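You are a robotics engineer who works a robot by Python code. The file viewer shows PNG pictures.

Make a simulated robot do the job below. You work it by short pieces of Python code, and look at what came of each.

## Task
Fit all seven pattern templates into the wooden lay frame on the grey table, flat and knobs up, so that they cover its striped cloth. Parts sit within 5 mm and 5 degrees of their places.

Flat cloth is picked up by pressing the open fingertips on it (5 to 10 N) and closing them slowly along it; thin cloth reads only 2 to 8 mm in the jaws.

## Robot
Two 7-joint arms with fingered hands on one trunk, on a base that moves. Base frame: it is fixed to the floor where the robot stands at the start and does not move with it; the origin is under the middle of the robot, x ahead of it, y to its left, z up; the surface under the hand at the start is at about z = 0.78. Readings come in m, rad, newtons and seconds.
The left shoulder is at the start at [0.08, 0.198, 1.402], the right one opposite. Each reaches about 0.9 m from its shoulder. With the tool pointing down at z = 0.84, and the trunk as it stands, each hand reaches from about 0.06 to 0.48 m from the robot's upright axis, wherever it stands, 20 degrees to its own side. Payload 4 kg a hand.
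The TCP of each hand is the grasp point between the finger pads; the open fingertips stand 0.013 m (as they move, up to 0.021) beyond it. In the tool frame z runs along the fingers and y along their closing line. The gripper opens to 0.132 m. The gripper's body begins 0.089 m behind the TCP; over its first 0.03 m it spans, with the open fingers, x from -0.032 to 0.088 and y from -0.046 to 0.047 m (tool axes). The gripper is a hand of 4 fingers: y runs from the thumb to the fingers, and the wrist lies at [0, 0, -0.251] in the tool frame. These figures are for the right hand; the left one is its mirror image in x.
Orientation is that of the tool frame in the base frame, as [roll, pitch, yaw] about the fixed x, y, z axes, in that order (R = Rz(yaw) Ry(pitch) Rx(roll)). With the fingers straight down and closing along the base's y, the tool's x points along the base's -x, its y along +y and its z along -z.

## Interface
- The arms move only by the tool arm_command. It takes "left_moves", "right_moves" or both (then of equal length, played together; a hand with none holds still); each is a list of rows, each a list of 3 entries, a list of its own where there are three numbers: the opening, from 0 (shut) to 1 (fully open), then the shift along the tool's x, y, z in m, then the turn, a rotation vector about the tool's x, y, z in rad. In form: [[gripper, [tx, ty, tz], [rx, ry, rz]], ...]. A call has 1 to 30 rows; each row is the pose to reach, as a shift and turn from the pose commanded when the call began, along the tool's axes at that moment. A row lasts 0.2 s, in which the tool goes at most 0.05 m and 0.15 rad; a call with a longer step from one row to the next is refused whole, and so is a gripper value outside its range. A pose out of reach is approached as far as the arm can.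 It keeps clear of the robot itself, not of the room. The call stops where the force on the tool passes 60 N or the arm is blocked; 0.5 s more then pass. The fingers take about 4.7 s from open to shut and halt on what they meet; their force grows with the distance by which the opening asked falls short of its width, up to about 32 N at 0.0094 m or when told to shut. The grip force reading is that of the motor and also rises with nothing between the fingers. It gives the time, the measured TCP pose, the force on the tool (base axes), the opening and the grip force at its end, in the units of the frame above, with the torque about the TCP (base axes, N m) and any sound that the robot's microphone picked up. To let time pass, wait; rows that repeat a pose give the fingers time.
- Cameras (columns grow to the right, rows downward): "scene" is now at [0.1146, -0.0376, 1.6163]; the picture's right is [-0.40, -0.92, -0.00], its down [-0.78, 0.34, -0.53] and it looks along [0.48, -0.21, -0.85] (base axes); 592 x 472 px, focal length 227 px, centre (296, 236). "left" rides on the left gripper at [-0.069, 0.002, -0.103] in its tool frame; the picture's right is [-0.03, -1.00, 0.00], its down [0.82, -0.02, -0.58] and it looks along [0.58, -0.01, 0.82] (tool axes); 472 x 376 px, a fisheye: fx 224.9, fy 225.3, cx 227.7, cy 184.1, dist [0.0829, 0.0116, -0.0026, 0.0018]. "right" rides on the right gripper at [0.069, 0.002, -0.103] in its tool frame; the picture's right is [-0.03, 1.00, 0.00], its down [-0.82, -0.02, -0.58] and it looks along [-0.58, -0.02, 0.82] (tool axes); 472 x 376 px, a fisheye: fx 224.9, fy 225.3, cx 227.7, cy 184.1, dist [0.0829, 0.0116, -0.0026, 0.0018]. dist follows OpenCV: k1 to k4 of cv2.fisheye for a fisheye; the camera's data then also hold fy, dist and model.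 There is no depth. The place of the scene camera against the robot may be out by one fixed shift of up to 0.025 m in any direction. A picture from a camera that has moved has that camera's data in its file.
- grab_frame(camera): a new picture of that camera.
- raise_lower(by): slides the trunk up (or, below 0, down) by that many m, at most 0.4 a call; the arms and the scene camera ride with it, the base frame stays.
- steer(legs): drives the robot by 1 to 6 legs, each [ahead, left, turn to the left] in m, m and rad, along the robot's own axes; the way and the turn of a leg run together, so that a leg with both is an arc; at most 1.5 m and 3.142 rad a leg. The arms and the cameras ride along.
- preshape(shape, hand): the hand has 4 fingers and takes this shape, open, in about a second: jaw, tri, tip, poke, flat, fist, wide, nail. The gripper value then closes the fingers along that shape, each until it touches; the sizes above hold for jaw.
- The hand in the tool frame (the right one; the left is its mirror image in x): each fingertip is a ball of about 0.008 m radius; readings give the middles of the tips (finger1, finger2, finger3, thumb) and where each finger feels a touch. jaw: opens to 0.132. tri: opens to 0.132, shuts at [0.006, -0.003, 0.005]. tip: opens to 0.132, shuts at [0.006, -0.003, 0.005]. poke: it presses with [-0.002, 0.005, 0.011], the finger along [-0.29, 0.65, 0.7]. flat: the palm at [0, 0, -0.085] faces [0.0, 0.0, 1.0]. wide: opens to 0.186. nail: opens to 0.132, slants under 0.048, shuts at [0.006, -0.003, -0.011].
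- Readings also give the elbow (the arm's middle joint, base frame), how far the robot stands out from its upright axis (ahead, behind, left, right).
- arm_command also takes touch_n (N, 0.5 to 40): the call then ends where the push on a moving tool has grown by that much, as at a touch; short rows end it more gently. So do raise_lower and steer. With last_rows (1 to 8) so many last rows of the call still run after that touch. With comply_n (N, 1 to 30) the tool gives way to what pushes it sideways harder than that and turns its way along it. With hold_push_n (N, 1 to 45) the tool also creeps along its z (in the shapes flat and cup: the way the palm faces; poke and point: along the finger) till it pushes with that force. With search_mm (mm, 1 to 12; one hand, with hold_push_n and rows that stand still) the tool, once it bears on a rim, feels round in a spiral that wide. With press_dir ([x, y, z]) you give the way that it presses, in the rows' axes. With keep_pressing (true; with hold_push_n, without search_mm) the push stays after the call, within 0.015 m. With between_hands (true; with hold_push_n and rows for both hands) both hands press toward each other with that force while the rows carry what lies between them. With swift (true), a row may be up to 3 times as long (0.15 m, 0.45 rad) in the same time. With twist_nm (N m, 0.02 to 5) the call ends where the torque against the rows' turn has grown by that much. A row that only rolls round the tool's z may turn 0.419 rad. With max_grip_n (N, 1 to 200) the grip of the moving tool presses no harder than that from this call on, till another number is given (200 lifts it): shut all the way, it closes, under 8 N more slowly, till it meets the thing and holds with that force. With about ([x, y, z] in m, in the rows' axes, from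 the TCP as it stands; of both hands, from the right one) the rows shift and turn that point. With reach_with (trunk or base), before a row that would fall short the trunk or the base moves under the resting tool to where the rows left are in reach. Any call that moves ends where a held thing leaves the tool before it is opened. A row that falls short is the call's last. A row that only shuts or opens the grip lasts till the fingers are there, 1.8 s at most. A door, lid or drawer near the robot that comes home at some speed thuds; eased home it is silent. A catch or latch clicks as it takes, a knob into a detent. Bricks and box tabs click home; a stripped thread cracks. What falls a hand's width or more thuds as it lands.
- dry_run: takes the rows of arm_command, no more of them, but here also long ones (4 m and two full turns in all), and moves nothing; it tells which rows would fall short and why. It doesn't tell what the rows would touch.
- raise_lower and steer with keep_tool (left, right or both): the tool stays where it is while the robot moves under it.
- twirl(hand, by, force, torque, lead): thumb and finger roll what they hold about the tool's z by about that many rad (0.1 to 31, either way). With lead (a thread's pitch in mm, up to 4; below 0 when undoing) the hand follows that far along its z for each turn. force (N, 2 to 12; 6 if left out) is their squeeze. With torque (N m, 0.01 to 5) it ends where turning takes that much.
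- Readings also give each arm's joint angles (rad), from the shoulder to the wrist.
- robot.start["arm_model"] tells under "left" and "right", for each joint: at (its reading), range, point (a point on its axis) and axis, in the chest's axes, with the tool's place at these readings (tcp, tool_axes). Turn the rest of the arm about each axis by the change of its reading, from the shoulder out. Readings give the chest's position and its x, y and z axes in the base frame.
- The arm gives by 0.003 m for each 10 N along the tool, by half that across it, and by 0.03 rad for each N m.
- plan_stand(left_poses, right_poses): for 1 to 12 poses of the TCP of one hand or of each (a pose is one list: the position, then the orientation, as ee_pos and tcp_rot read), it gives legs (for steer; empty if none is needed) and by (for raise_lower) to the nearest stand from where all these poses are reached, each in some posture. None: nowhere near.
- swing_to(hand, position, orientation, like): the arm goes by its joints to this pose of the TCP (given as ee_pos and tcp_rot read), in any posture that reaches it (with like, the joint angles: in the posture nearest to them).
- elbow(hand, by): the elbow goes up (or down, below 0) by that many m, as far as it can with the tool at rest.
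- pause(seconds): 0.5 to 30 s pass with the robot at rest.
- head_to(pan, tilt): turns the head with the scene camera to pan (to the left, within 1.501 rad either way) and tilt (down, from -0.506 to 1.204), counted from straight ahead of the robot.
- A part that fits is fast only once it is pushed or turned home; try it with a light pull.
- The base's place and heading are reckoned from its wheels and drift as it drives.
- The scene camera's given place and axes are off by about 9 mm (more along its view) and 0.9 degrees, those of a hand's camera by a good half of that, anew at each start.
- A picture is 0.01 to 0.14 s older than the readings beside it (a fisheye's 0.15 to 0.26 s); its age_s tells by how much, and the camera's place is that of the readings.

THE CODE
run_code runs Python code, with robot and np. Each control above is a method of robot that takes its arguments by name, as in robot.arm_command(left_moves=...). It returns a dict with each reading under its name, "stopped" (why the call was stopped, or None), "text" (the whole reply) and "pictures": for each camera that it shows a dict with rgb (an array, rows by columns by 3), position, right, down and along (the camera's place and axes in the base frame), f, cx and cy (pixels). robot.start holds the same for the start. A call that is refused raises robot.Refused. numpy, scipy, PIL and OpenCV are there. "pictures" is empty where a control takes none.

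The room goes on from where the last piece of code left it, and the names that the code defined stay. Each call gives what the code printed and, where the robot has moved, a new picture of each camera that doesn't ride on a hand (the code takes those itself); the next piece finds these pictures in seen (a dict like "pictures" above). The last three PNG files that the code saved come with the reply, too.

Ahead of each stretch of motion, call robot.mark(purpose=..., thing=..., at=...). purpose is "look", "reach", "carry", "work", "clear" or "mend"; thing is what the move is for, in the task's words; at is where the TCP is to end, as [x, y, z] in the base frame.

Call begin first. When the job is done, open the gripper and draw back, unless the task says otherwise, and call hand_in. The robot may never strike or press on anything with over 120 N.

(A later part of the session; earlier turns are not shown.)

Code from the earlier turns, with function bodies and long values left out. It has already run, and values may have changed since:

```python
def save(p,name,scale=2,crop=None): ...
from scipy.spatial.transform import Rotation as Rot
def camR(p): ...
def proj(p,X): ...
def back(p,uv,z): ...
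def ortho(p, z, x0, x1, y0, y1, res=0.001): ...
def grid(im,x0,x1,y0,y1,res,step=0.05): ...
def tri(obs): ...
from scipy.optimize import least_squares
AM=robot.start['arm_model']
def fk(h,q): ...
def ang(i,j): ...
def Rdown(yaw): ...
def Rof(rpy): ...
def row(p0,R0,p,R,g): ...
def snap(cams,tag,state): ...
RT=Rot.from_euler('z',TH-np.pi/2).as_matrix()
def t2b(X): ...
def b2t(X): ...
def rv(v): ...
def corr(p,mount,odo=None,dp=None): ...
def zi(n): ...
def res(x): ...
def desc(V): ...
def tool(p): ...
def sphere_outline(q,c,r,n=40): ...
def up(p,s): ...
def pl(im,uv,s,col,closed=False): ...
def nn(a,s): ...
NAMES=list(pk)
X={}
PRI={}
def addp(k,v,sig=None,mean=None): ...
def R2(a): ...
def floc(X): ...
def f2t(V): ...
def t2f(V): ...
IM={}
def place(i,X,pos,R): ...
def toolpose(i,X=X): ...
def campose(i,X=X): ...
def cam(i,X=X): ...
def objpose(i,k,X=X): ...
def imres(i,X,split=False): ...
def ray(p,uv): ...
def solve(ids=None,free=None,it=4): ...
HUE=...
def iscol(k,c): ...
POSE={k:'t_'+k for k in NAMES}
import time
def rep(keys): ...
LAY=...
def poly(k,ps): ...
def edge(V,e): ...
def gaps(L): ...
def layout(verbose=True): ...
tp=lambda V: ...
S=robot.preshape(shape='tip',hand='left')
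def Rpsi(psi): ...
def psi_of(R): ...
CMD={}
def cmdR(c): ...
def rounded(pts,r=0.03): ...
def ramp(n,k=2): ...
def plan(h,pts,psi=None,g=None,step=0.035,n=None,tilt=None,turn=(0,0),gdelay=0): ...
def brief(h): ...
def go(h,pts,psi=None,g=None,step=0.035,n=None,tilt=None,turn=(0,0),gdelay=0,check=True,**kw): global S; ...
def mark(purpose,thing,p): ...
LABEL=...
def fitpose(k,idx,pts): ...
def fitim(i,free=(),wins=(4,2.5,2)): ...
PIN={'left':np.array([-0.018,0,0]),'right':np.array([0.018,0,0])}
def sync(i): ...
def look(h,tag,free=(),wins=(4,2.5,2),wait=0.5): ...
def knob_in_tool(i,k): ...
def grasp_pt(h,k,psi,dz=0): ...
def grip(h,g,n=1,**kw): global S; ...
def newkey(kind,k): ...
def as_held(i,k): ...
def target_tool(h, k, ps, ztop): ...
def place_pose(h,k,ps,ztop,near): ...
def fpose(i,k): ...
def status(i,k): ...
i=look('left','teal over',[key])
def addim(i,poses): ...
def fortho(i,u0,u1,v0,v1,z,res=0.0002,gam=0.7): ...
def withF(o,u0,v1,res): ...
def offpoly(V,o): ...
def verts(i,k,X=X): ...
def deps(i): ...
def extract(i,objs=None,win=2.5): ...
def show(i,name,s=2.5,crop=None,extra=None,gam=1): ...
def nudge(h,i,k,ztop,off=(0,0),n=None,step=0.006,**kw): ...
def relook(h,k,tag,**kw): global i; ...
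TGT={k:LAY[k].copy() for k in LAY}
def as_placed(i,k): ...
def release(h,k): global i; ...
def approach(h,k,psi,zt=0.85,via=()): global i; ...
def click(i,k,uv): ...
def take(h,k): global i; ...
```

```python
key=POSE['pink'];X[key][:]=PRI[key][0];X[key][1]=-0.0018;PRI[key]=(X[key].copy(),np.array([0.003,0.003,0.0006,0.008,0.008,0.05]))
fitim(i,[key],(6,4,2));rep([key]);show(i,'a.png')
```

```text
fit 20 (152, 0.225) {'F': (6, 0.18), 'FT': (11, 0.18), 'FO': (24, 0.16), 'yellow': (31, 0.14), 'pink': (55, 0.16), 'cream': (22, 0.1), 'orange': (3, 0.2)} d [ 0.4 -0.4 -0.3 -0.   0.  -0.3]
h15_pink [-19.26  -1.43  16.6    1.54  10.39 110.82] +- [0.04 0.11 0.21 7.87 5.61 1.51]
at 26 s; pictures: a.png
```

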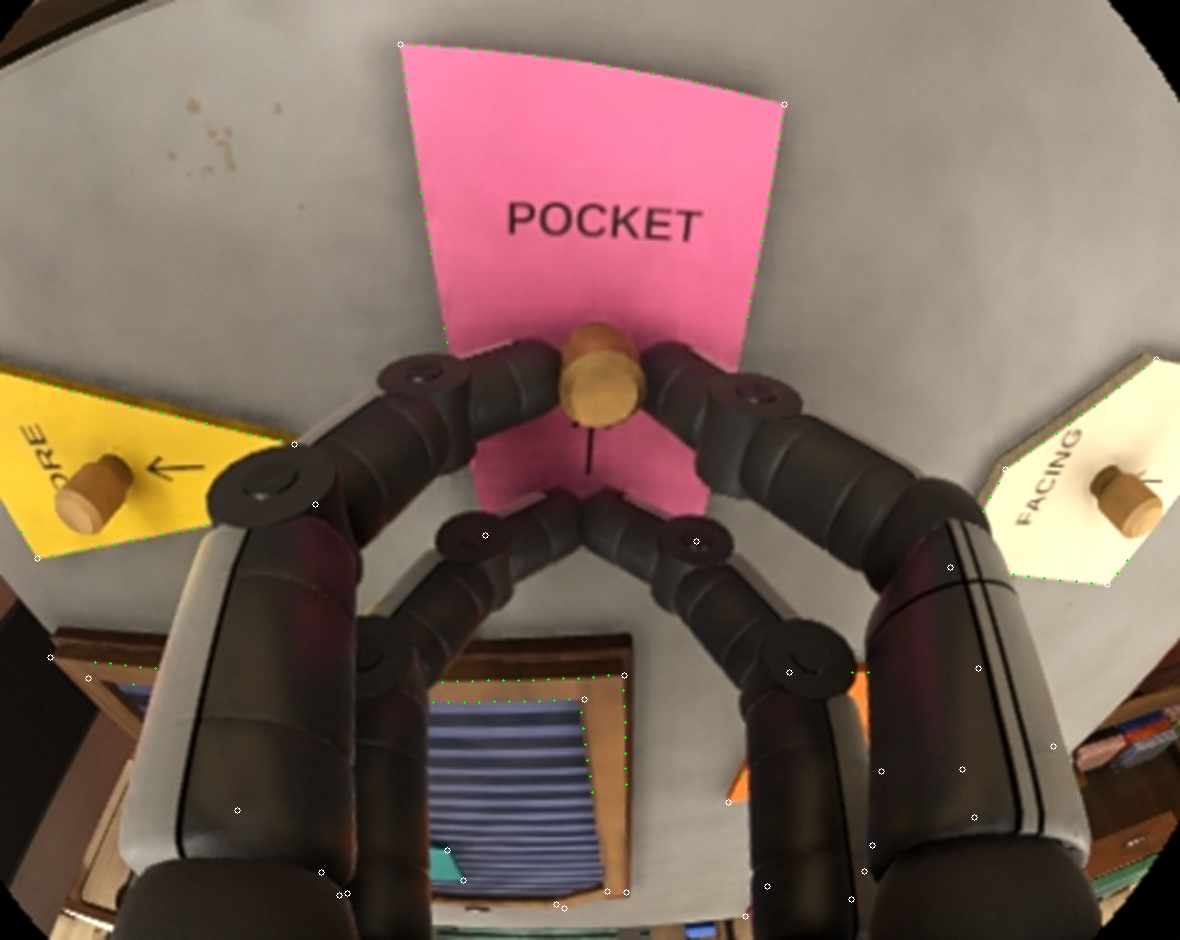

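```python
def as_held(i,k):
    t,R=toolpose(i);o,Ro=objpose(i,k);M=np.diag([1,-1,-1.])@R.T@Ro;a=np.arctan2(M[1,0]-M[0,1],M[0,0]+M[1,1]);w=Rot.from_matrix(M@rv([0,0,-a])).as_rotvec()
    key=newkey('h',k);addp(key,np.r_[R.T@(o-t),w[:2],a],[0.003,0.003,0.001,0.012,0.012,0.05]);POSE[k]=key;return key
def look(h,tag,free=(),wins=(6,4,2.5,2),wait=0.5):
    time.sleep(wait);p=snap([h],tag,S)[h];i=p['id'];addim(i,POSE);fitim(i,free,wins);return i
def fitim(i,free=(),wins=(4,2.5,2)):
    for w in wins:
        extract(i,win=min(w,3))
        if w>3: extract(i,[k for k,v in IM[i]['poses'].items() if v[0]!='f'] or None,win=w)
        r=solve([i],['d_%d'%i]+list(free),it=5)
    print('fit',i,r,{k:(len(v),round(float(np.median(abs(v))),2)) for k,v in imres(i,X,True).items()},'d',np.round(X['d_%d'%i]*1000,1))
def settarget(k,want):
    L={n:fpose(i,n) for n in NAMES if POSE[n][0]=='f' and n!=k}
    def f(x):
        g=gaps({**L,k:x});return np.concatenate([(v*1000-want[o][0])*want[o][1] for a,v in g.items() if k in a for o in a if o in want])
    TGT[k]=least_squares(f,LAY[k]).x;print('target',k,np.round((TGT[k]-LAY[k])*[1000,1000,57.3],2),{'-'.join(a):np.round(v*1000,1).tolist() for a,v in gaps({**L,k:TGT[k]}).items() if k in a})
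def carry(h,k,near,zt=0.862,hover=0.0105,via=()):
    sync(i);pp,psi=place_pose(h,k,TGT[k],X['zr'][0]+hover,near);print(pp,psi)
    mark('carry',LABEL[k],pp-[0,0,hover]);c=CMD[h]['p']
    go(h,[[c[0],c[1],zt],*via,[pp[0],pp[1],zt],pp],psi=psi,step=0.03,turn=(0.04,0.03))
    relook(h,k,k+' over')
print(solve());layout(False)
settarget('pink',{'wall0':(0.6,1),'wall1':(0.8,1),'teal':(1.2,0.7)})
carry('left','pink',0);show(i,'a.png')
```

```text
(2598, 0.2)
wall gap, piece gap [1.5398 0.6138] rms 0.2358128587834162
target pink [ 0.91 -0.78  0.06] {'pink-wall0': [0.6, 0.6], 'pink-wall1': [0.7, 0.8], 'teal-pink': [1.0, 1.1]}
[0.2993 0.4244 0.8222] 0.005971060645390214
t 30.5 stopped None | pos [0.3006 0.424  0.8224] cmd [0.2993 0.4244 0.8222] psi 0.0084 0.006 zaxis [-0.0006 -0.003 ] 
  F [-0.4, 0.6, -0.1] T [-0.01, 0.04, -0.01] w 0.0091 gf 14.2 q [-1.131, -0.216, 0.665, 1.536, 2.059, 2.627, -1.513] chest z 1.2839 
  tips [[-0.0184, 0.0111, 0.0049], [0.0183, 0.005, 0.0039], [0.0178, -0.0049, 0.0043], [-0.0185, -0.0152, 0.0042]] {'left_touch': [[-0.0188, 0.0063, 0.0051], None, None, [-0.019, -0.0103, 0.0059]], "left joints allow a turn about the tool's z of": [1.745, -4.712]}
fit 21 (96, 0.211) {'F': (11, 0.26), 'FT': (8, 0.38), 'pink': (26, 0.12), 'teal': (51, 0.13)} d [-0.2  0.2  0.8 -0.1  0.  -1.1]
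h16_pink [-19.33  -1.62  17.23   1.27   8.17 114.47] +- [ 0.05  0.2   0.5  11.95 10.25  2.35]
pink err mm [0.52 0.16] deg 0.23 corner z-rim [13.2 12.4 12.4 13.2] {'pink-wall0': [0.7, 0.9], 'pink-wall1': [-0.0, 0.4], 'teal-pink': [1.7, 1.4]}
at 30 s; pictures: scene, a.png
```

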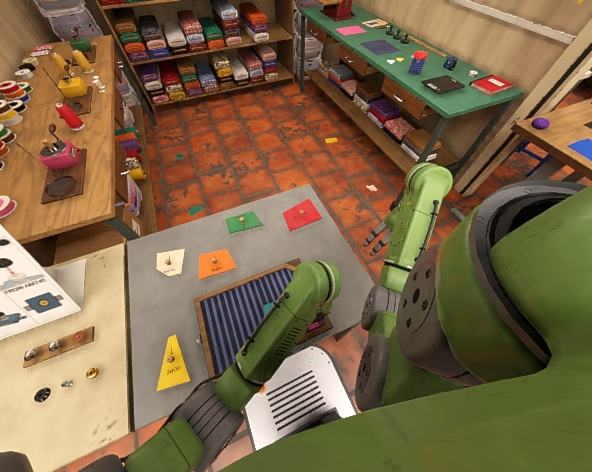

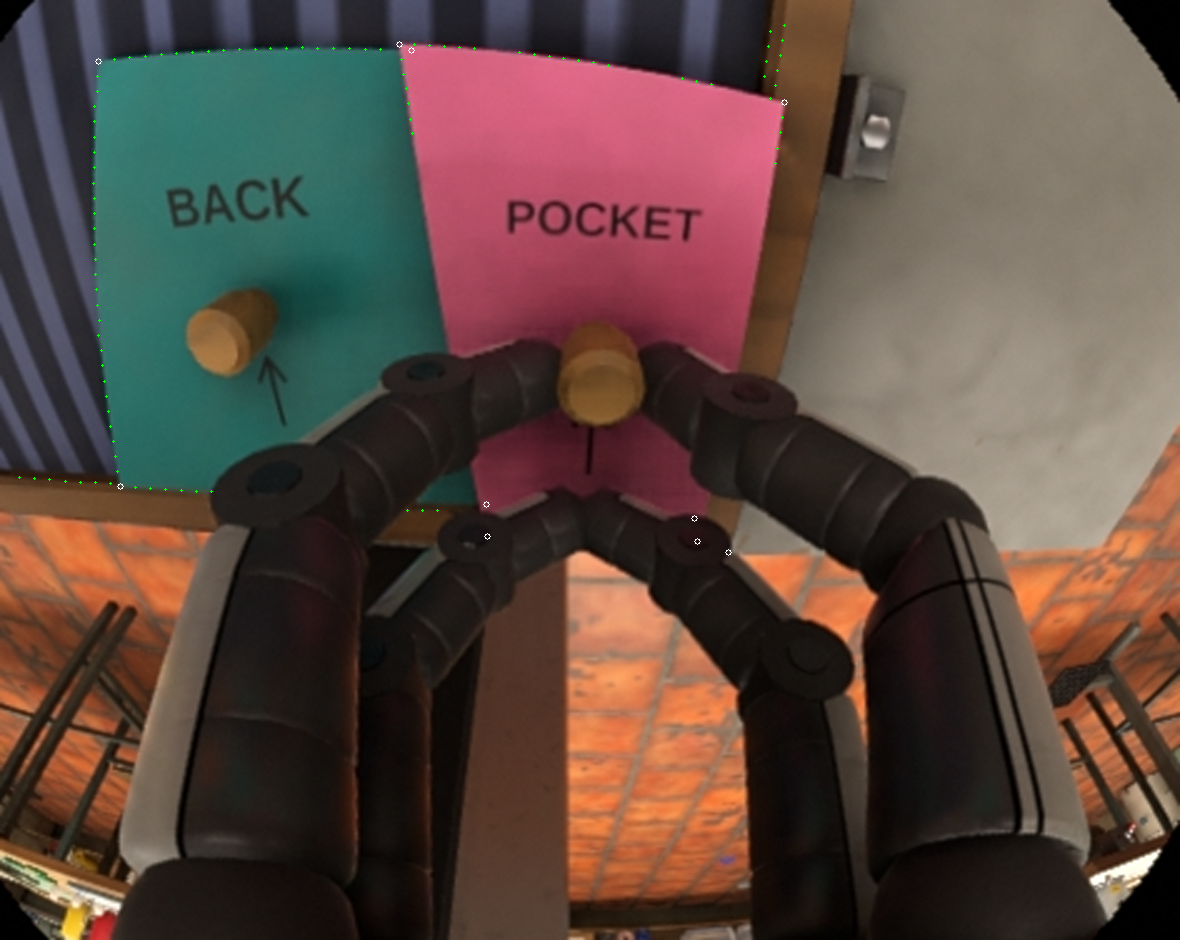

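```python
HUE['pink']=(310,356,.25,.72)
click(i,'teal',(219,340))
fitim(i,[POSE['pink']],(2.5,2));print(solve());layout(False);settarget('pink',{'wall0':(0.6,1),'wall1':(0.7,1),'teal':(1.2,0.7)});d=status(i,'pink')
assert np.all(abs(d[:2])<0.002)
nudge('left',i,'pink',X['zf'][0]+0.0001,off=(0,0.0003),step=0.004,touch_n=4)
relook('left','pink','pink in');show(i,'a.png')
```

```text
fit 21 (138, 0.216) {'F': (11, 0.21), 'FT': (8, 0.41), 'pink': (66, 0.13), 'teal': (51, 0.13), 'tealK': (2, 1.63)} d [-0.3  0.2  0.7  0.1 -0.3 -1.1]
(2736, 0.201)
wall gap, piece gap [1.525  0.5996] rms 0.23567178682115136
target pink [ 0.98 -0.76  0.06] {'pink-wall0': [0.6, 0.6], 'pink-wall1': [0.6, 0.7], 'teal-pink': [1.0, 1.2]}
pink err mm [0.47 0.13] deg 0.24 corner z-rim [13.1 13.  13.1 13.2] {'pink-wall0': [0.6, 0.9], 'pink-wall1': [-0.1, 0.4], 'teal-pink': [1.7, 1.4]}
t 31.9 stopped None | pos [0.2999 0.4253 0.8093] cmd [0.2993 0.4246 0.8106] psi -0.0006 0.0018 zaxis [-0.0016 -0.004 ] 
  F [-0.3, 0.2, 1.0] T [-0.04, -0.03, 0.03] w 0.0091 gf 13.5 q [-1.127, -0.197, 0.607, 1.546, 2.112, 2.562, -1.471] chest z 1.2839 
  tips [[-0.0184, 0.0111, 0.0049], [0.0183, 0.005, 0.0039], [0.0178, -0.0049, 0.0043], [-0.0178, -0.014, 0.0046]] {'left_touch': [[-0.0189, 0.0058, 0.0056], None, None, [-0.0187, -0.0088, 0.0053]], "left joints allow a turn about the tool's z of": [1.745, -4.538]}
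fit 22 (166, 0.23) {'F': (11, 0.12), 'FT': (27, 0.23), 'pink': (67, 0.14), 'teal': (61, 0.17)} d [-1.1  1.5 -0.2  1.6 -1.1  3. ]
h17_pink [-19.36  -1.73  17.15  -0.45   1.42 115.72] +- [ 0.04  0.12  0.13 10.94  3.73  0.99]
pink err mm [-0.24  0.77] deg 0.13 corner z-rim [-0.9 -0.9 -1.  -1.1] {'pink-wall0': [1.3, 1.5], 'pink-wall1': [0.7, 1.0], 'teal-pink': [1.0, 0.9]}
at 32 s; pictures: scene, a.png
```

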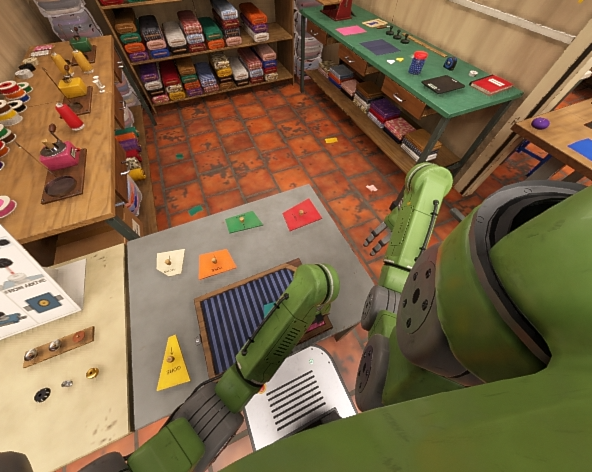

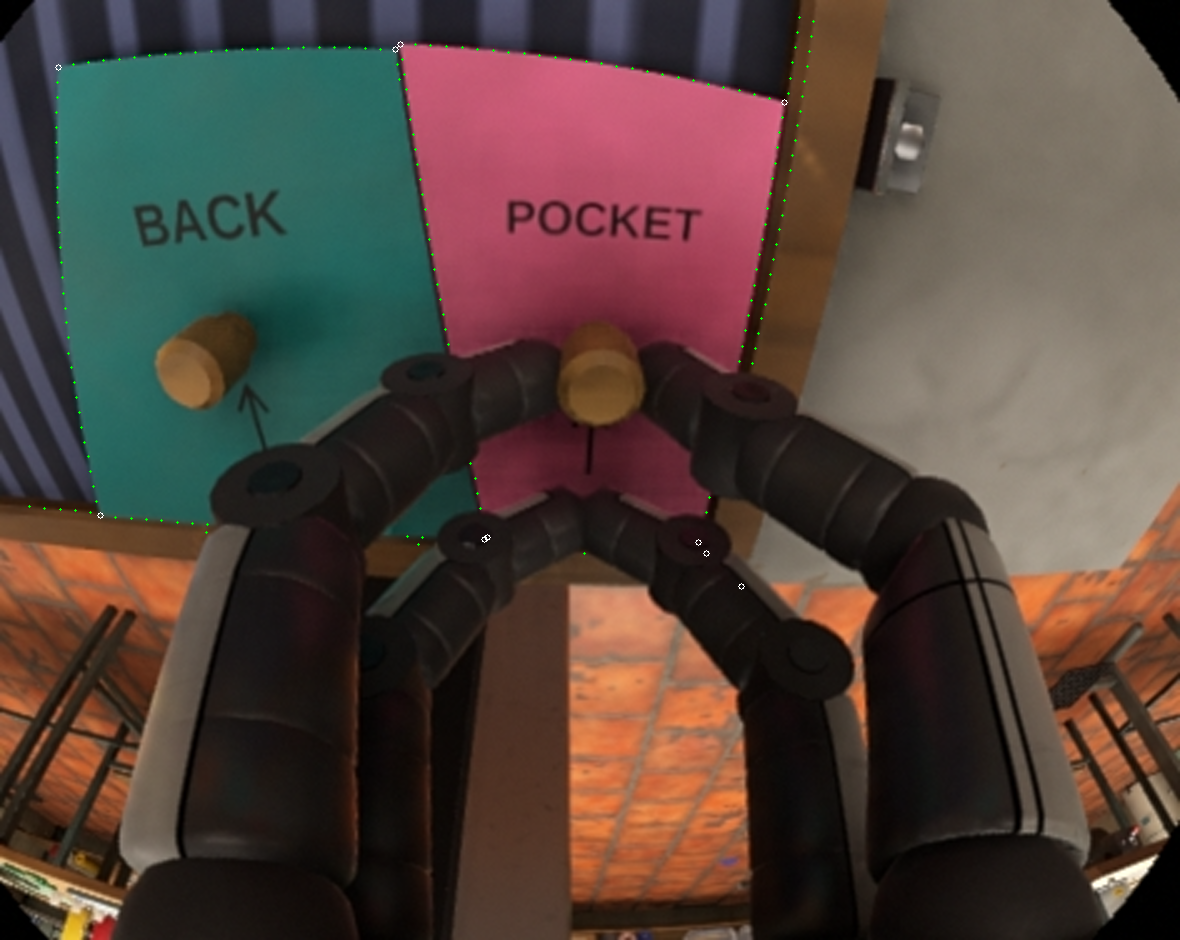

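```python
TGT['pink'][1]-=0.0002
nudge('left',i,'pink',objpose(i,'pink')[0][2])
relook('left','pink','pink snug')
release('left','pink')
sync(i);approach('left','yellow',0.0);show(i,'a.png')
```

```text
t 32.7 stopped None | pos [0.2982 0.4231 0.8092] cmd [0.2991 0.4241 0.8106] psi -0.0006 -0.0005 zaxis [-0.0004 -0.003 ] 
  F [0.4, -0.5, 1.8] T [-0.03, -0.04, 0.01] w 0.0092 gf 13.5 q [-1.131, -0.199, 0.606, 1.55, 2.112, 2.56, -1.466] chest z 1.2839 
  tips [[-0.0184, 0.0111, 0.0049], [0.0183, 0.005, 0.0039], [0.0178, -0.0049, 0.0043], [-0.0187, -0.0141, 0.0038]] {'left_touch': [[-0.0196, 0.0063, 0.0053], None, None, [-0.0198, -0.0086, 0.0048]], "left joints allow a turn about the tool's z of": [1.745, -4.538]}
fit 23 (178, 0.212) {'F': (10, 0.35), 'FT': (27, 0.18), 'pink': (69, 0.11), 'teal': (72, 0.12)} d [ 0.4 -1.  -0.5 -0.9 -0.8  0.1]
h18_pink [-19.52  -1.58  16.47  -0.99   4.93 117.31] +- [ 0.04  0.12  0.13 10.93  3.6   0.96]
pink err mm [0.24 0.71] deg 0.02 corner z-rim [-0.6 -1.1 -1.2 -0.6] {'pink-wall0': [1.1, 1.1], 'pink-wall1': [0.3, 0.5], 'teal-pink': [1.3, 1.4]}
t 34.1 stopped None | pos [0.2994 0.4238 0.8092] cmd [0.2991 0.4241 0.8106] psi -0.0006 -0.0005 zaxis [-0.0016 -0.004 ] 
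  F [0.3, -0.7, 0.7] T [0.02, -0.01, 0.01] w 0.0317 gf 0.0 q [-1.131, -0.199, 0.604, 1.548, 2.114, 2.559, -1.466] chest z 1.2838 
  tips [[-0.0172, 0.0229, 0.0053], [0.0176, 0.0216, 0.0051], [0.0173, -0.0223, 0.0052], [-0.018, -0.0237, 0.0046]] {'left_mean force': [0.17, -0.07, 0.79], 'right_mean force': [-0.09, 0.28, 0.0], "left joints allow a turn about the tool's z of": [1.745, -4.538]}
fit 24 (182, 0.252) {'F': (10, 0.42), 'FT': (25, 0.14), 'pink': (75, 0.19), 'teal': (72, 0.12)} d [-0.2 -0.3 -0.2  0.1  0.2 -0.2]
pink err mm [0.29 0.24] deg -0.01 corner z-rim [-0.9 -0.9 -0.9 -0.9] {'pink-wall0': [0.6, 0.6], 'pink-wall1': [0.3, 0.4], 'teal-pink': [1.3, 1.5]}
Traceback (most recent call last):
  File "code29", line 6, in <module>
    sync(i);approach('left','yellow',0.0);show(i,'a.png')
            ~~~~~~~~^^^^^^^^^^^^^^^^^^^^^
  File "code24", line 13, in approach
    go(h,[[c[0],c[1],zt],*via,[gp[0],gp[1],zt],gp+[0,0,0.028]],psi=psi,g=0.23,step=0.035,turn=(0.025,0.01))
    ~~^^^^^^^^^^^^^^^^^^^^^^^^^^^^^^^^^^^^^^^^^^^^^^^^^^^^^^^^^^^^^^^^^^^^^^^^^^^^^^^^^^^^^^^^^^^^^^^^^^^^^
  File "code14", line 34, in go
    if not d.startswith('every row is in reach'): raise RuntimeError(d)
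                                                  ^^^^^^^^^^^^^^^^^^^^^
RuntimeError: left hand would fall short: row 13, 14, 15 (row 13: the arm would meet the robot's body; short by 0.022 m and 0.0 rad; another posture of the arm reaches the last pose; with reach_with the robot looks for a place from which the rows are in reach)
left fingertips at the last pose, as now bent (base frame): [[0.489, -0.022, 0.826], [0.454, -0.014, 0.826], [0.442, -0.056, 0.826], [0.476, -0.068, 0.826]]
at 34 s; pictures: scene
```

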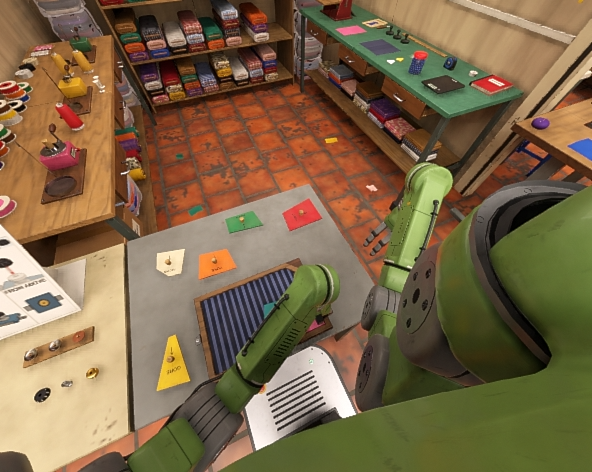

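```python
def dry(h,seq):
    c=CMD[h];R0=cmdR(c);t=robot.dry_run(**{h+'_moves':[row(c['p'],R0,p,Rpsi(ps),c['g']) for p,ps in seq]})['text'];return t.split('\n')[0]
c=CMD['left']['p']
def slot(k,psi,z,h='left'): return np.r_[f2t(LAY[k][:2]),z]-Rpsi(psi)@PIN[h]
up_=np.array([0,0,0.058])
gy=grasp_pt('left','yellow',3.1);gc=grasp_pt('left','cream',0);go_=grasp_pt('left','orange',0)
seq=[(c+[0,0,0.04],0),(gc+up_,0),(gc,0),(gc+up_,0),((gc+up_+slot('cream',3.26,0.862))/2,1.6),(slot('cream',3.26,0.862),3.26),(slot('cream',3.26,0.81),3.26),(slot('cream',3.26,0.85),3.26),(gy+up_,3.1),(gy,3.1),(gy+up_,3.1),([0.03,0.50,0.862],1.55),(slot('yellow',0,0.862),0),(slot('yellow',0,0.81),0),(slot('yellow',0,0.85),0),(go_+up_,0),(go_,0)]
print(dry('left',seq))
for ps in (0,0.8,1.57):
    g0=grasp_pt('left','yellow',ps);print(ps,dry('left',[(c+[0,0,0.04],0),([0,0.52,0.85],ps),(g0+[0,0,0.03],ps),(g0,ps),(g0+up_,ps)]))
```

```text
left hand would fall short: row 6, 7, 8, 9, 10, 11, 12 (row 6: joint 3, 7 at its end (1 is at the shoulder); short by 0.069 m and 1.606 rad; another posture of the arm reaches the last pose; with reach_with the robot looks for a place from which the rows are in reach)
0 left hand would fall short: row 3, 5 (row 3: the arm would meet the robot's body; short by 0.047 m and 0.0 rad; the last pose is in reach with the trunk moved by 0.05 m; with reach_with the robot looks for a place from which the rows are in reach)
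0.8 left hand would fall short: row 3, 5 (row 3: the arm would meet the robot's body; short by 0.032 m and 0.0 rad; the last pose is in reach with the trunk moved by 0.05 m; with reach_with the robot looks for a place from which the rows are in reach)
1.57 left hand would fall short: row 3, 5 (row 3: the arm would meet the robot's body; short by 0.021 m and 0.0 rad; the last pose is in reach with the trunk moved by 0.05 m; with reach_with the robot looks for a place from which the rows are in reach)
at 34 s; pictures: scene
```

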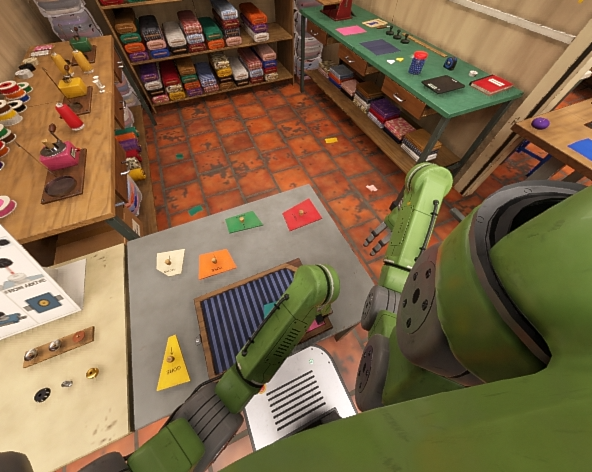

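```python
def zrow(c,p,ps,g): return [float(g),[float(v) for v in Rpsi(c['psi']).T@(np.array(p)-c['p'])],[0.0,0.0,float(c['psi']-ps)]]
_plan=plan
def plan(h,*a,**k):
    rows,new=_plan(h,*a,**k);prev=np.zeros(3)
    for r in rows:
        v=np.array(r[2]);n=np.linalg.norm(v)
        if n>1:
            alt=v*(n-2*np.pi)/n
            if np.linalg.norm(alt-prev)<np.linalg.norm(v-prev): v=alt
        r[2]=[float(x) for x in v];prev=v
    return rows,new
def dry(h,seq):
    c=CMD[h];t=robot.dry_run(**{h+'_moves':[zrow(c,p,ps,c['g']) for p,ps in seq]})['text'];return t.split('\n')[0]
print(dry('left',seq))
for ps in (2.4,3.1):
    g0=grasp_pt('left','yellow',ps);print(ps,g0,dry('left',[(c+[0,0,0.04],0),([0,0.56,0.85],ps),(g0+[0,0,0.028],ps),(g0,ps),(g0+[0,0,0.03],ps),(g0+[0,0,0.045],ps),(g0+up_,ps),([0.0,0.53,0.85],1.5),(slot('yellow',0,0.85),0),(slot('yellow',0,0.81),0)]))
```

```text
left hand would fall short: row 9, 10, 11, 12 (row 9: the arm would meet the robot's body; short by 0.036 m and 0.017 rad; another posture of the arm reaches the last pose; with reach_with the robot looks for a place from which the rows are in reach)
2.4 [-0.0767  0.4889  0.8033] left hand would fall short: row 6, 7, 8 (row 6: the arm would meet the robot's body; short by 0.006 m and 0.0 rad; another posture of the arm reaches the last pose; with reach_with the robot looks for a place from which the rows are in reach)
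3.1 [-0.0881  0.4937  0.8033] left hand would fall short: row 7, 8, 9, 10 (row 7: the arm would meet the robot's body; short by 0.012 m and 0.0 rad; another posture of the arm reaches the last pose; with reach_with the robot looks for a place from which the rows are in reach)
at 34 s; pictures: scene
```

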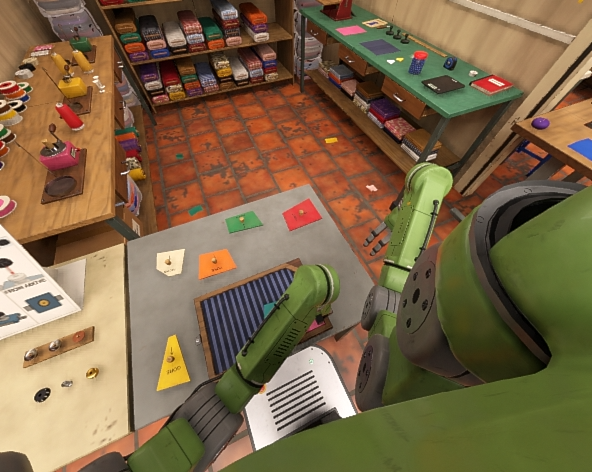

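```python
mark('clear',LABEL['pink'],CMD['left']['p']+[0,0,0.06])
z_=S['chest position'][2]
S=robot.raise_lower(by=0.06)
for h in CMD: CMD[h]['p']=CMD[h]['p']+[0,0,0.06]
brief('left');brief('right')
i=look('left','above pink');sync(i);status(i,'pink');show(i,'a.png')
c=CMD['left']['p']
for ps in (0,0.8,1.57):
    g0=grasp_pt('left','yellow',ps);print(ps,dry('left',[([0.1,0.47,0.865],ps/2),(g0+[0,0,0.05],ps),(g0+[0,0,0.028],ps),(g0,ps),(g0+up_,ps),([0.02,0.49,0.862],ps+1.6),(slot('yellow',ps+3.18,0.862),ps+3.18),(slot('yellow',ps+3.18,0.81),ps+3.18)]))
```

```text
t 35.4 stopped None | pos [0.3    0.4246 0.8682] cmd [0.2994 0.4239 0.8695] psi -0.0006 -0.0005 zaxis [-0.0016 -0.004 ] 
  F [-0.1, 0.3, 0.6] T [-0.03, 0.0, -0.03] w 0.0318 gf 0.2 q [-1.129, -0.204, 0.616, 1.538, 2.122, 2.55, -1.459] chest z 1.3443 
  tips [[-0.0172, 0.0229, 0.0053], [0.0176, 0.0216, 0.0051], [0.0183, -0.0227, 0.0047], [-0.018, -0.0237, 0.0046]] {}
t 35.4 stopped None | pos [0.629  0.5208 0.9251] cmd [0.6284 0.5205 0.9246] psi -0.0046 -0.0054 zaxis [-0.0006 -0.002 ] 
  F [0.0, 0.4, -0.9] T [0.0, 0.01, -0.01] w 0.1318 gf 0.1 q [0.805, -0.332, 0.972, 1.396, 1.92, 2.78, -0.456] chest z 1.3443 
  tips [[0.0184, 0.0738, 0.0051], [-0.0177, 0.0739, 0.0049], [-0.0179, -0.0736, 0.0045], [0.0181, -0.074, 0.0048]] {}
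fit 25 (124, 0.379) {'pink': (64, 0.22), 'teal': (60, 0.32)} d [-1.   0.  -1.3  0.5  0.4  1.3]
pink err mm [0.29 0.24] deg -0.01 corner z-rim [-0.9 -0.9 -0.9 -0.9] {'pink-wall0': [0.6, 0.6], 'pink-wall1': [0.3, 0.4], 'teal-pink': [1.3, 1.5]}
0 every row is in reach
0.8 every row is in reach
1.57 every row is in reach
at 35 s; pictures: scene, a.png
```

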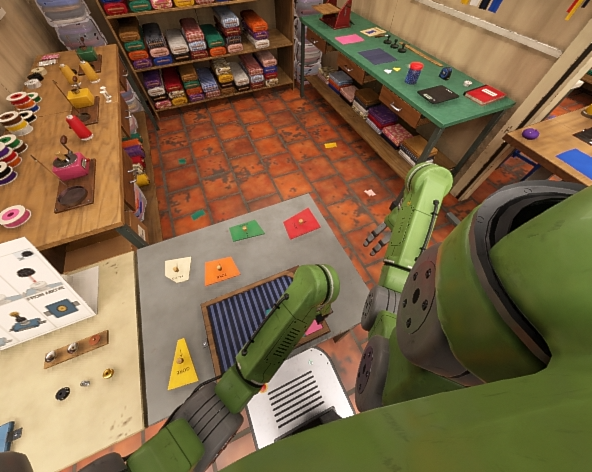

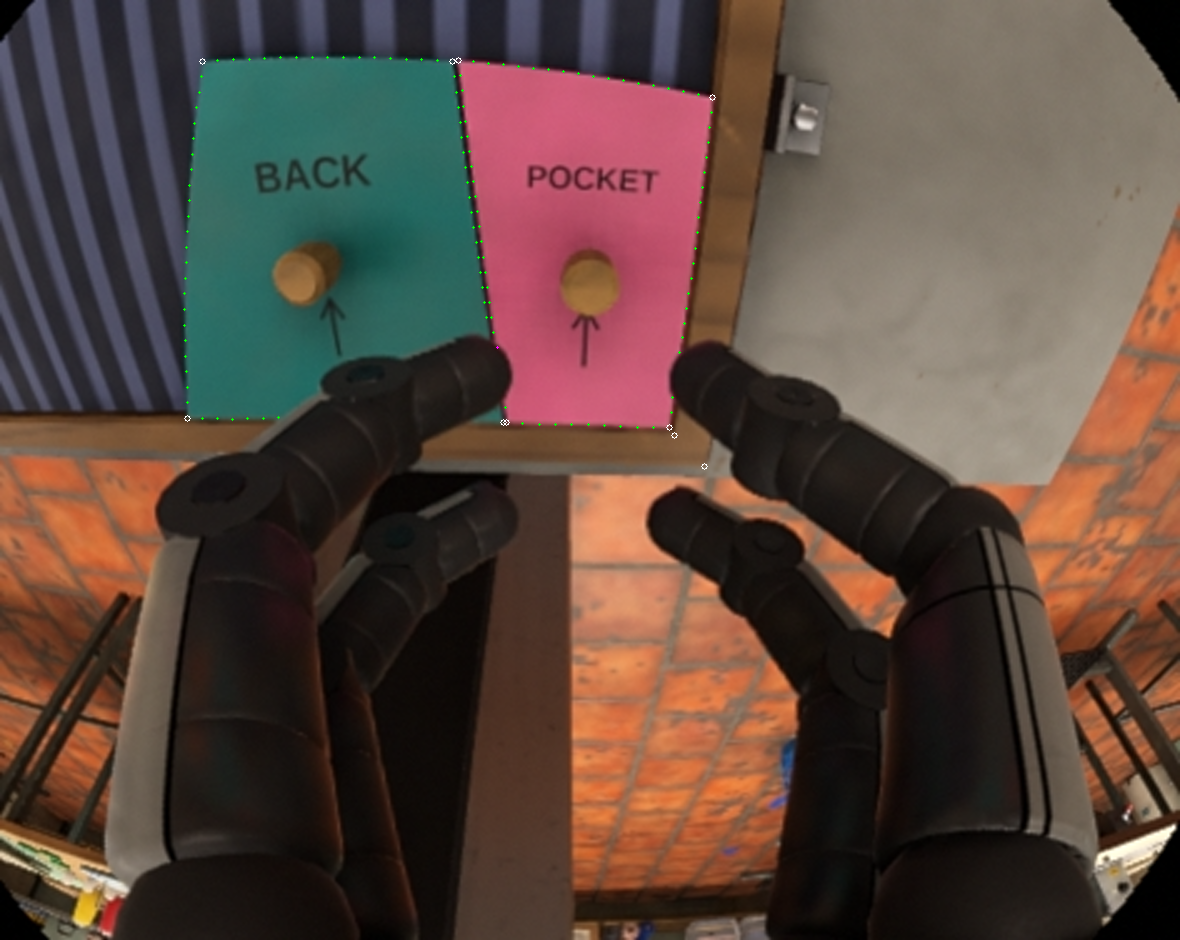

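```python
click(i,'teal',(298,278));click(i,'pink',(590,288))
gp=grasp_pt('left','yellow',0);mark('reach',LABEL['yellow'],gp)
go('left',[[0.1,0.46,0.862],gp+[0.01,0,0.045],gp+[0,0,0.028]],psi=0)
i=look('left','yellow hover');print(knob_in_tool(i,'yellow'));show(i,'a.png')
```

```text
Traceback (most recent call last):
  File "code33", line 4, in <module>
    go('left',[[0.1,0.46,0.862],gp+[0.01,0,0.045],gp+[0,0,0.028]],psi=0)
    ~~^^^^^^^^^^^^^^^^^^^^^^^^^^^^^^^^^^^^^^^^^^^^^^^^^^^^^^^^^^^^^^^^^^
  File "code14", line 34, in go
    if not d.startswith('every row is in reach'): raise RuntimeError(d)
                                                  ^^^^^^^^^^^^^^^^^^^^^
RuntimeError: left hand would fall short: row 12, 13, 14 (row 12: the arm would meet the robot's body; short by 0.014 m and 0.0 rad; another posture of the arm reaches the last pose; with reach_with the robot looks for a place from which the rows are in reach)
left fingertips at the last pose, as now bent (base frame): [[0.488, -0.023, 0.827], [0.453, -0.014, 0.827], [0.441, -0.057, 0.827], [0.475, -0.068, 0.827]]
at 35 s; pictures: scene
```

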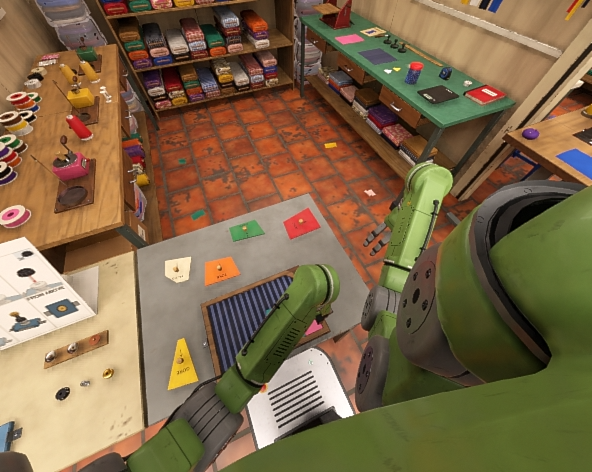

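```python
def dryplan(h,legs):
    c0=dict(CMD[h]);allr=[];R0=cmdR(c0)
    for pts,psi,kw in legs:
        c=dict(CMD[h]);rows,new=plan(h,pts,psi,**kw)
        for r in rows: allr.append(zrow(c0,c['p']+cmdR(c)@np.array(r[1]),c['psi']-r[2][2],r[0]))
        CMD[h]=new
    CMD[h]=c0
    if len(allr)>30: allr=[allr[j] for j in np.round(np.linspace(0,len(allr)-1,30)).astype(int)]
    return len(allr),robot.dry_run(**{h+'_moves':allr})['text'].split('\n')[0][:150]
for ps in (0,0.5,1.0,1.5):
    g0=grasp_pt('left','yellow',ps)
    for via in ([0.05,0.47,0.86],[0.03,0.52,0.86]):
        print(ps,via,dryplan('left',[([via,g0+[0.005,0.003,0.04],g0+[0,0,0.028]],ps,{}),([g0],ps,dict(step=0.012)),([g0+[0,0,0.04],[0,0.51,0.855]],ps+0.7,dict(turn=(0.03,0)))]))
```

```text
0 [0.05, 0.47, 0.86] (27, 'every row is in reach')
0 [0.03, 0.52, 0.86] (28, 'every row is in reach')
0.5 [0.05, 0.47, 0.86] (27, 'every row is in reach')
0.5 [0.03, 0.52, 0.86] (27, 'every row is in reach')
1.0 [0.05, 0.47, 0.86] (26, 'every row is in reach')
1.0 [0.03, 0.52, 0.86] (27, 'every row is in reach')
1.5 [0.05, 0.47, 0.86] (26, 'every row is in reach')
1.5 [0.03, 0.52, 0.86] (27, 'every row is in reach')
at 35 s; pictures: scene
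```

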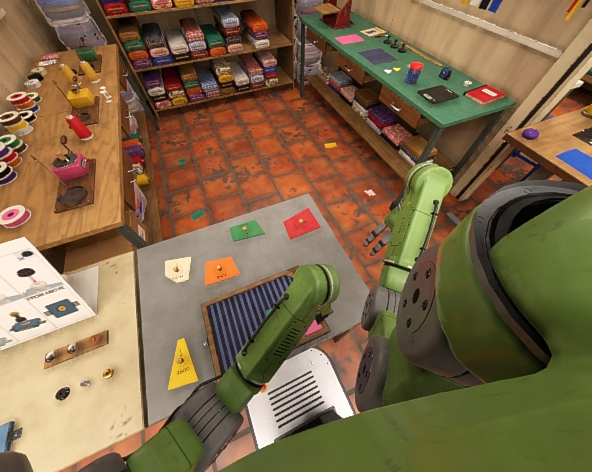

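```python
go('left',[[0.03,0.51,0.86],gp+[0.005,0.003,0.04],gp+[0,0,0.028]],psi=0)
i=look('left','yellow hover');print(knob_in_tool(i,'yellow'));show(i,'a.png')
```

```text
t 38.7 stopped stopped in row 13 (left hand): the arm was blocked (arm near the robot's body); the commanded pose is now the measured one | pos [-0.0255  0.4847  0.8534] cmd [-0.0255  0.4847  0.8534] psi 0.0004 0 zaxis [ 0.0066 -0.006 ] 
  F [1.1, -0.2, -0.2] T [0.02, -0.01, -0.01] w 0.0318 gf 0.1 q [-0.007, -0.784, 0.75, 1.892, 2.262, 2.37, -2.445] chest z 1.3408 
  tips [[-0.0172, 0.0229, 0.0053], [0.0176, 0.0231, 0.0051], [0.0183, -0.0227, 0.0047], [-0.0181, -0.0228, 0.0042]] {"left joints allow a turn about the tool's z of": [0.698, -5.585], 'stops so far': 1, 'stopped in row 13 (left hand)': "the arm was blocked (arm near the robot's body); the commanded pose is now the measured one"}
fit 26 (134, 0.338) {'F': (26, 0.27), 'FO': (38, 0.27), 'yellow': (41, 0.18), 'pink': (5, 0.8), 'teal': (24, 0.15)} d [-1.3 -1.1  0.2  1.   0.4  1.5]
[0.0087 0.0645 0.0549]
at 39 s; pictures: scene, a.png
```

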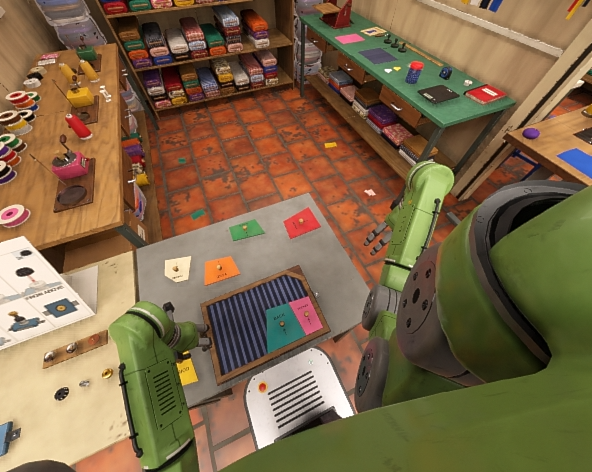

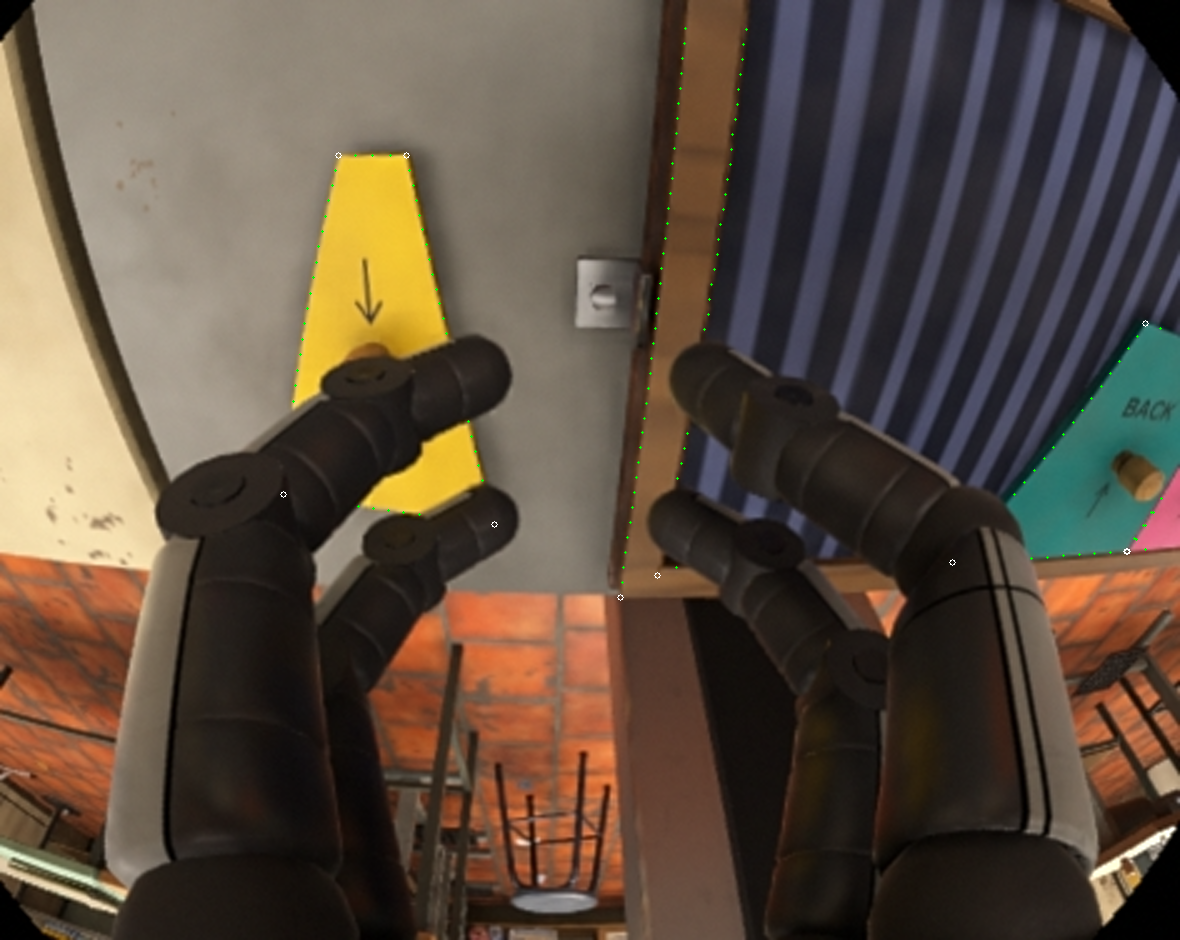

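```python
print(b2t(S['left_elbow']))
S=robot.elbow(hand='left',by=-0.03);brief('left');print(b2t(S['left_elbow']))
R=RT.T@Rof(S['left_tcp_rot']);ps=psi_of(R);CMD['left'].update(p=b2t(S['left_ee_pos']),psi=ps,tilt=Rot.from_matrix(Rpsi(ps).T@R).as_rotvec());print(CMD['left'])
print(dryplan('left',[([gp+[0.003,0.001,0.036],gp+[0,0,0.024]],0,dict(step=0.02)),([gp],0,dict(step=0.012)),([gp+[0,0,0.035],[0,0.52,0.85]],0.7,dict(turn=(0.03,0)))]))
```

```text
[-0.035   0.1839  1.0544]
t 39.5 stopped None | pos [-0.0255  0.4844  0.8534] cmd [-0.0255  0.4847  0.8534] psi 0.0004 0 zaxis [ 0.0066 -0.006 ] 
  F [-0.1, -0.7, -0.5] T [0.02, 0.01, 0.0] w 0.0318 gf 0.1 q [-0.007, -0.784, 0.75, 1.892, 2.264, 2.37, -2.445] chest z 1.3408 
  tips [[-0.0172, 0.0229, 0.0053], [0.0176, 0.0231, 0.0051], [0.0183, -0.0227, 0.0047], [-0.0181, -0.0228, 0.0042]] {'stops so far': 1}
[-0.0328  0.1814  1.0517]
{'p': array([-0.0255,  0.4844,  0.8534]), 'psi': np.float64(0.0004271245019441828), 'tilt': array([ 0.0066,  0.006 , -0.    ]), 'g': 0.23}
(19, 'every row is in reach')
at 40 s; pictures: scene
```

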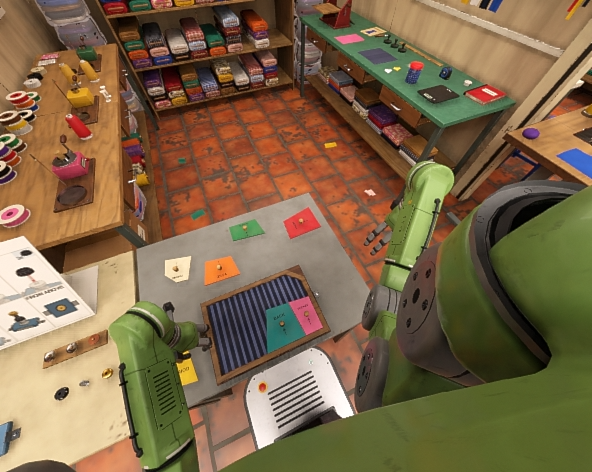

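```python
print(S['text'])
def ik(h,p,R,q3,q0=None):
    Rc=np.array(S['chest axes']).T;pc=Rc.T@(t2b(p)-S['chest position']);Rr=Rc.T@RT@R;q0=np.array(S[h+'_joint angles'] if q0 is None else q0)
    def f(q):
        t,Rq,_=fk(h,q);return np.r_[t-pc,0.3*Rot.from_matrix(Rr.T@Rq).as_rotvec(),0.02*(q[2]-q3)]
    rg=np.array(AM[h]['range']);s=least_squares(f,np.clip(q0,rg[:,0]+1e-3,rg[:,1]-1e-3),bounds=(rg[:,0],rg[:,1]));return s.x,np.linalg.norm(s.fun[:6])
print(fk('left',S['left_joint angles'])[2])
for q3 in (0.6,0.4,0.2,0,-0.2,-0.4):
    for z in (0.03,0):
        q,e=ik('left',gp+[0,0,z],Rpsi(0),q3);print(q3,z,q.round(2),round(e,4),fk('left',q)[2][2:4].round(3).tolist())
```

```text
time_s: 39.5
left_ee_pos: [0.4728, -0.1084, 0.8534]
left_tcp_rot: [-3.135, -0.006, 2.864]
left_contact_force: [-0.1, -0.7, -0.5]
left_wrist_torque: [0.02, 0.01, 0.0]
left_grip_width: 0.0318
left_grip_force: 0.1
left_shape: tip
left_fingertips: [[-0.0172, 0.0229, 0.0053], [0.0176, 0.0231, 0.0051], [0.0183, -0.0227, 0.0047], [-0.0181, -0.0228, 0.0042]]
left_joint angles: [-0.007, -0.784, 0.75, 1.892, 2.264, 2.37, -2.445]
left_elbow: [0.1834, -0.0182, 1.0517]
right_ee_pos: [0.3279, -0.7479, 0.9255]
right_tcp_rot: [3.141, -0.002, 2.859]
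right_contact_force: [-0.4, -0.5, -1.0]
right_wrist_torque: [0.01, -0.03, 0.0]
right_grip_width: 0.1318
right_grip_force: 0.0
right_shape: jaw
right_fingertips: [[0.0184, 0.0738, 0.0051], [-0.0177, 0.0739, 0.0049], [-0.0179, -0.0736, 0.0045], [0.0181, -0.074, 0.0048]]
right_joint angles: [0.806, -0.349, 1.018, 1.367, 1.93, 2.772, -0.449]
right_elbow: [0.1918, -0.492, 1.0735]
trunk travel left (down, up): [-0.75, 0.09]
robot x, y, heading: [0.1372, -0.2099, -0.278]
stands out: [0.392, 0.275, 0.275, 0.544]
chest position: [0.1385, -0.2135, 1.3408]
chest axes: [[0.9603, -0.2788, -0.0008], [0.2788, 0.9603, 0.0006], [0.0006, -0.0008, 1.0]]
head pan, tilt: [-0.408, 1.016]
stops so far: 1
[[ 0.0769  0.1998  0.1   ]
 [ 0.0771  0.1996  0.    ]
 [-0.0412  0.2003 -0.1192]
 [-0.0106  0.1998 -0.2881]
 [ 0.0933  0.1991 -0.2948]
 [ 0.2922  0.1977 -0.2355]
 [ 0.292   0.197  -0.3055]]
0.6 0.03 [ 0.3  -0.77  0.6   1.97  2.32  2.27 -2.69] 0.0 [[-0.034, 0.165, -0.121], [-0.026, 0.167, -0.293]]
0.6 0 [ 0.3  -0.77  0.6   1.88  2.42  2.11 -2.59] 0.0 [[-0.035, 0.165, -0.12], [-0.028, 0.166, -0.292]]
0.4 0.03 [ 0.3  -0.65  0.4   2.1   2.27  2.35 -2.74] 0.0 [[-0.019, 0.169, -0.134], [-0.025, 0.167, -0.306]]
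0.4 0 [ 0.3  -0.66  0.4   2.    2.38  2.18 -2.63] 0.0 [[-0.021, 0.169, -0.133], [-0.028, 0.166, -0.305]]
0.2 0.03 [ 0.3  -0.53  0.2   2.21  2.22  2.41 -2.78] 0.0 [[-0.004, 0.174, -0.145], [-0.023, 0.168, -0.316]]
0.2 0 [ 0.3  -0.55  0.2   2.12  2.35  2.23 -2.66] 0.0 [[-0.006, 0.174, -0.144], [-0.027, 0.167, -0.314]]
0 0.03 [ 0.3  -0.42  0.    2.32  2.2   2.45 -2.81] 0.0 [[0.012, 0.179, -0.153], [-0.022, 0.168, -0.321]]
0 0 [ 0.3  -0.44  0.    2.23  2.33  2.26 -2.68] 0.0 [[0.01, 0.178, -0.152], [-0.027, 0.167, -0.32]]
-0.2 0.03 [ 0.3  -0.32 -0.2   2.42  2.19  2.46 -2.82] 0.0 [[0.028, 0.184, -0.16], [-0.021, 0.168, -0.324]]
-0.2 0 [ 0.3  -0.33 -0.2   2.34  2.32  2.27 -2.69] 0.0 [[0.025, 0.183, -0.159], [-0.027, 0.167, -0.322]]
-0.4 0.03 [ 0.3  -0.22 -0.4   2.52  2.19  2.45 -2.81] 0.0 [[0.043, 0.189, -0.164], [-0.022, 0.168, -0.322]]
-0.4 0 [ 0.3  -0.23 -0.4   2.43  2.33  2.26 -2.68] 0.0 [[0.04, 0.188, -0.163], [-0.027, 0.167, -0.32]]
at 40 s; pictures: none, as the robot has not moved
```

```python
hp=gp+[0,0,0.034];q1,e=ik('left',hp,Rpsi(0),0.0);q0=np.array(S['left_joint angles']);Rc=np.array(S['chest axes']).T
path=np.array([b2t(Rc@fk('left',q0+(q1-q0)*t)[0]+S['chest position']) for t in np.linspace(0,1,9)]);print(path)
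assert path[:,2].min()>0.83
mark('reach',LABEL['yellow'],gp)
S=robot.swing_to(hand='left',position=[float(v) for v in t2b(hp)],orientation=[float(v) for v in Rot.from_matrix(RT@Rpsi(0)).as_euler('xyz')],like=[float(v) for v in q1])
CMD['left'].update(p=hp.copy(),psi=0.0,tilt=np.zeros(3));brief('left')
i=look('left','yellow hover');print(knob_in_tool(i,'yellow'));show(i,'a.png')
```

```text
[[-0.0264  0.4839  0.8538]
 [-0.0349  0.481   0.8494]
 [-0.0433  0.4779  0.8456]
 [-0.0514  0.4748  0.8425]
 [-0.0593  0.4715  0.8401]
 [-0.0669  0.4681  0.8384]
 [-0.0744  0.4647  0.8373]
 [-0.0817  0.4612  0.837 ]
 [-0.0889  0.4576  0.8373]]
t 40.7 stopped stopped (left hand): the arm was blocked (arm near the robot's body); the commanded pose is now the measured one | pos [-0.0413  0.4795  0.8456] cmd [-0.0889  0.4577  0.8373] psi 0.0004 0.0 zaxis [ 0.0066 -0.006 ] 
  F [0.0, 0.5, -0.4] T [0.0, -0.01, 0.04] w 0.0318 gf 0.0 q [0.07, -0.789, 0.728, 1.904, 2.281, 2.344, -2.503] chest z 1.3385 
  tips [[-0.0172, 0.0229, 0.0053], [0.0176, 0.0231, 0.0051], [0.0183, -0.0227, 0.0047], [-0.0181, -0.0228, 0.0042]] {'stops so far': 2, 'stopped (left hand)': "the arm was blocked (arm near the robot's body); the commanded pose is now the measured one"}
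fit 27 (122, 0.36) {'F': (25, 0.35), 'FO': (30, 0.17), 'yellow': (45, 0.24), 'teal': (22, 0.15)} d [-0.5 -0.3 -0.5 -0.6  2.2  0.5]
[0.0037 0.0485 0.0475]
at 41 s; pictures: scene, a.png
```

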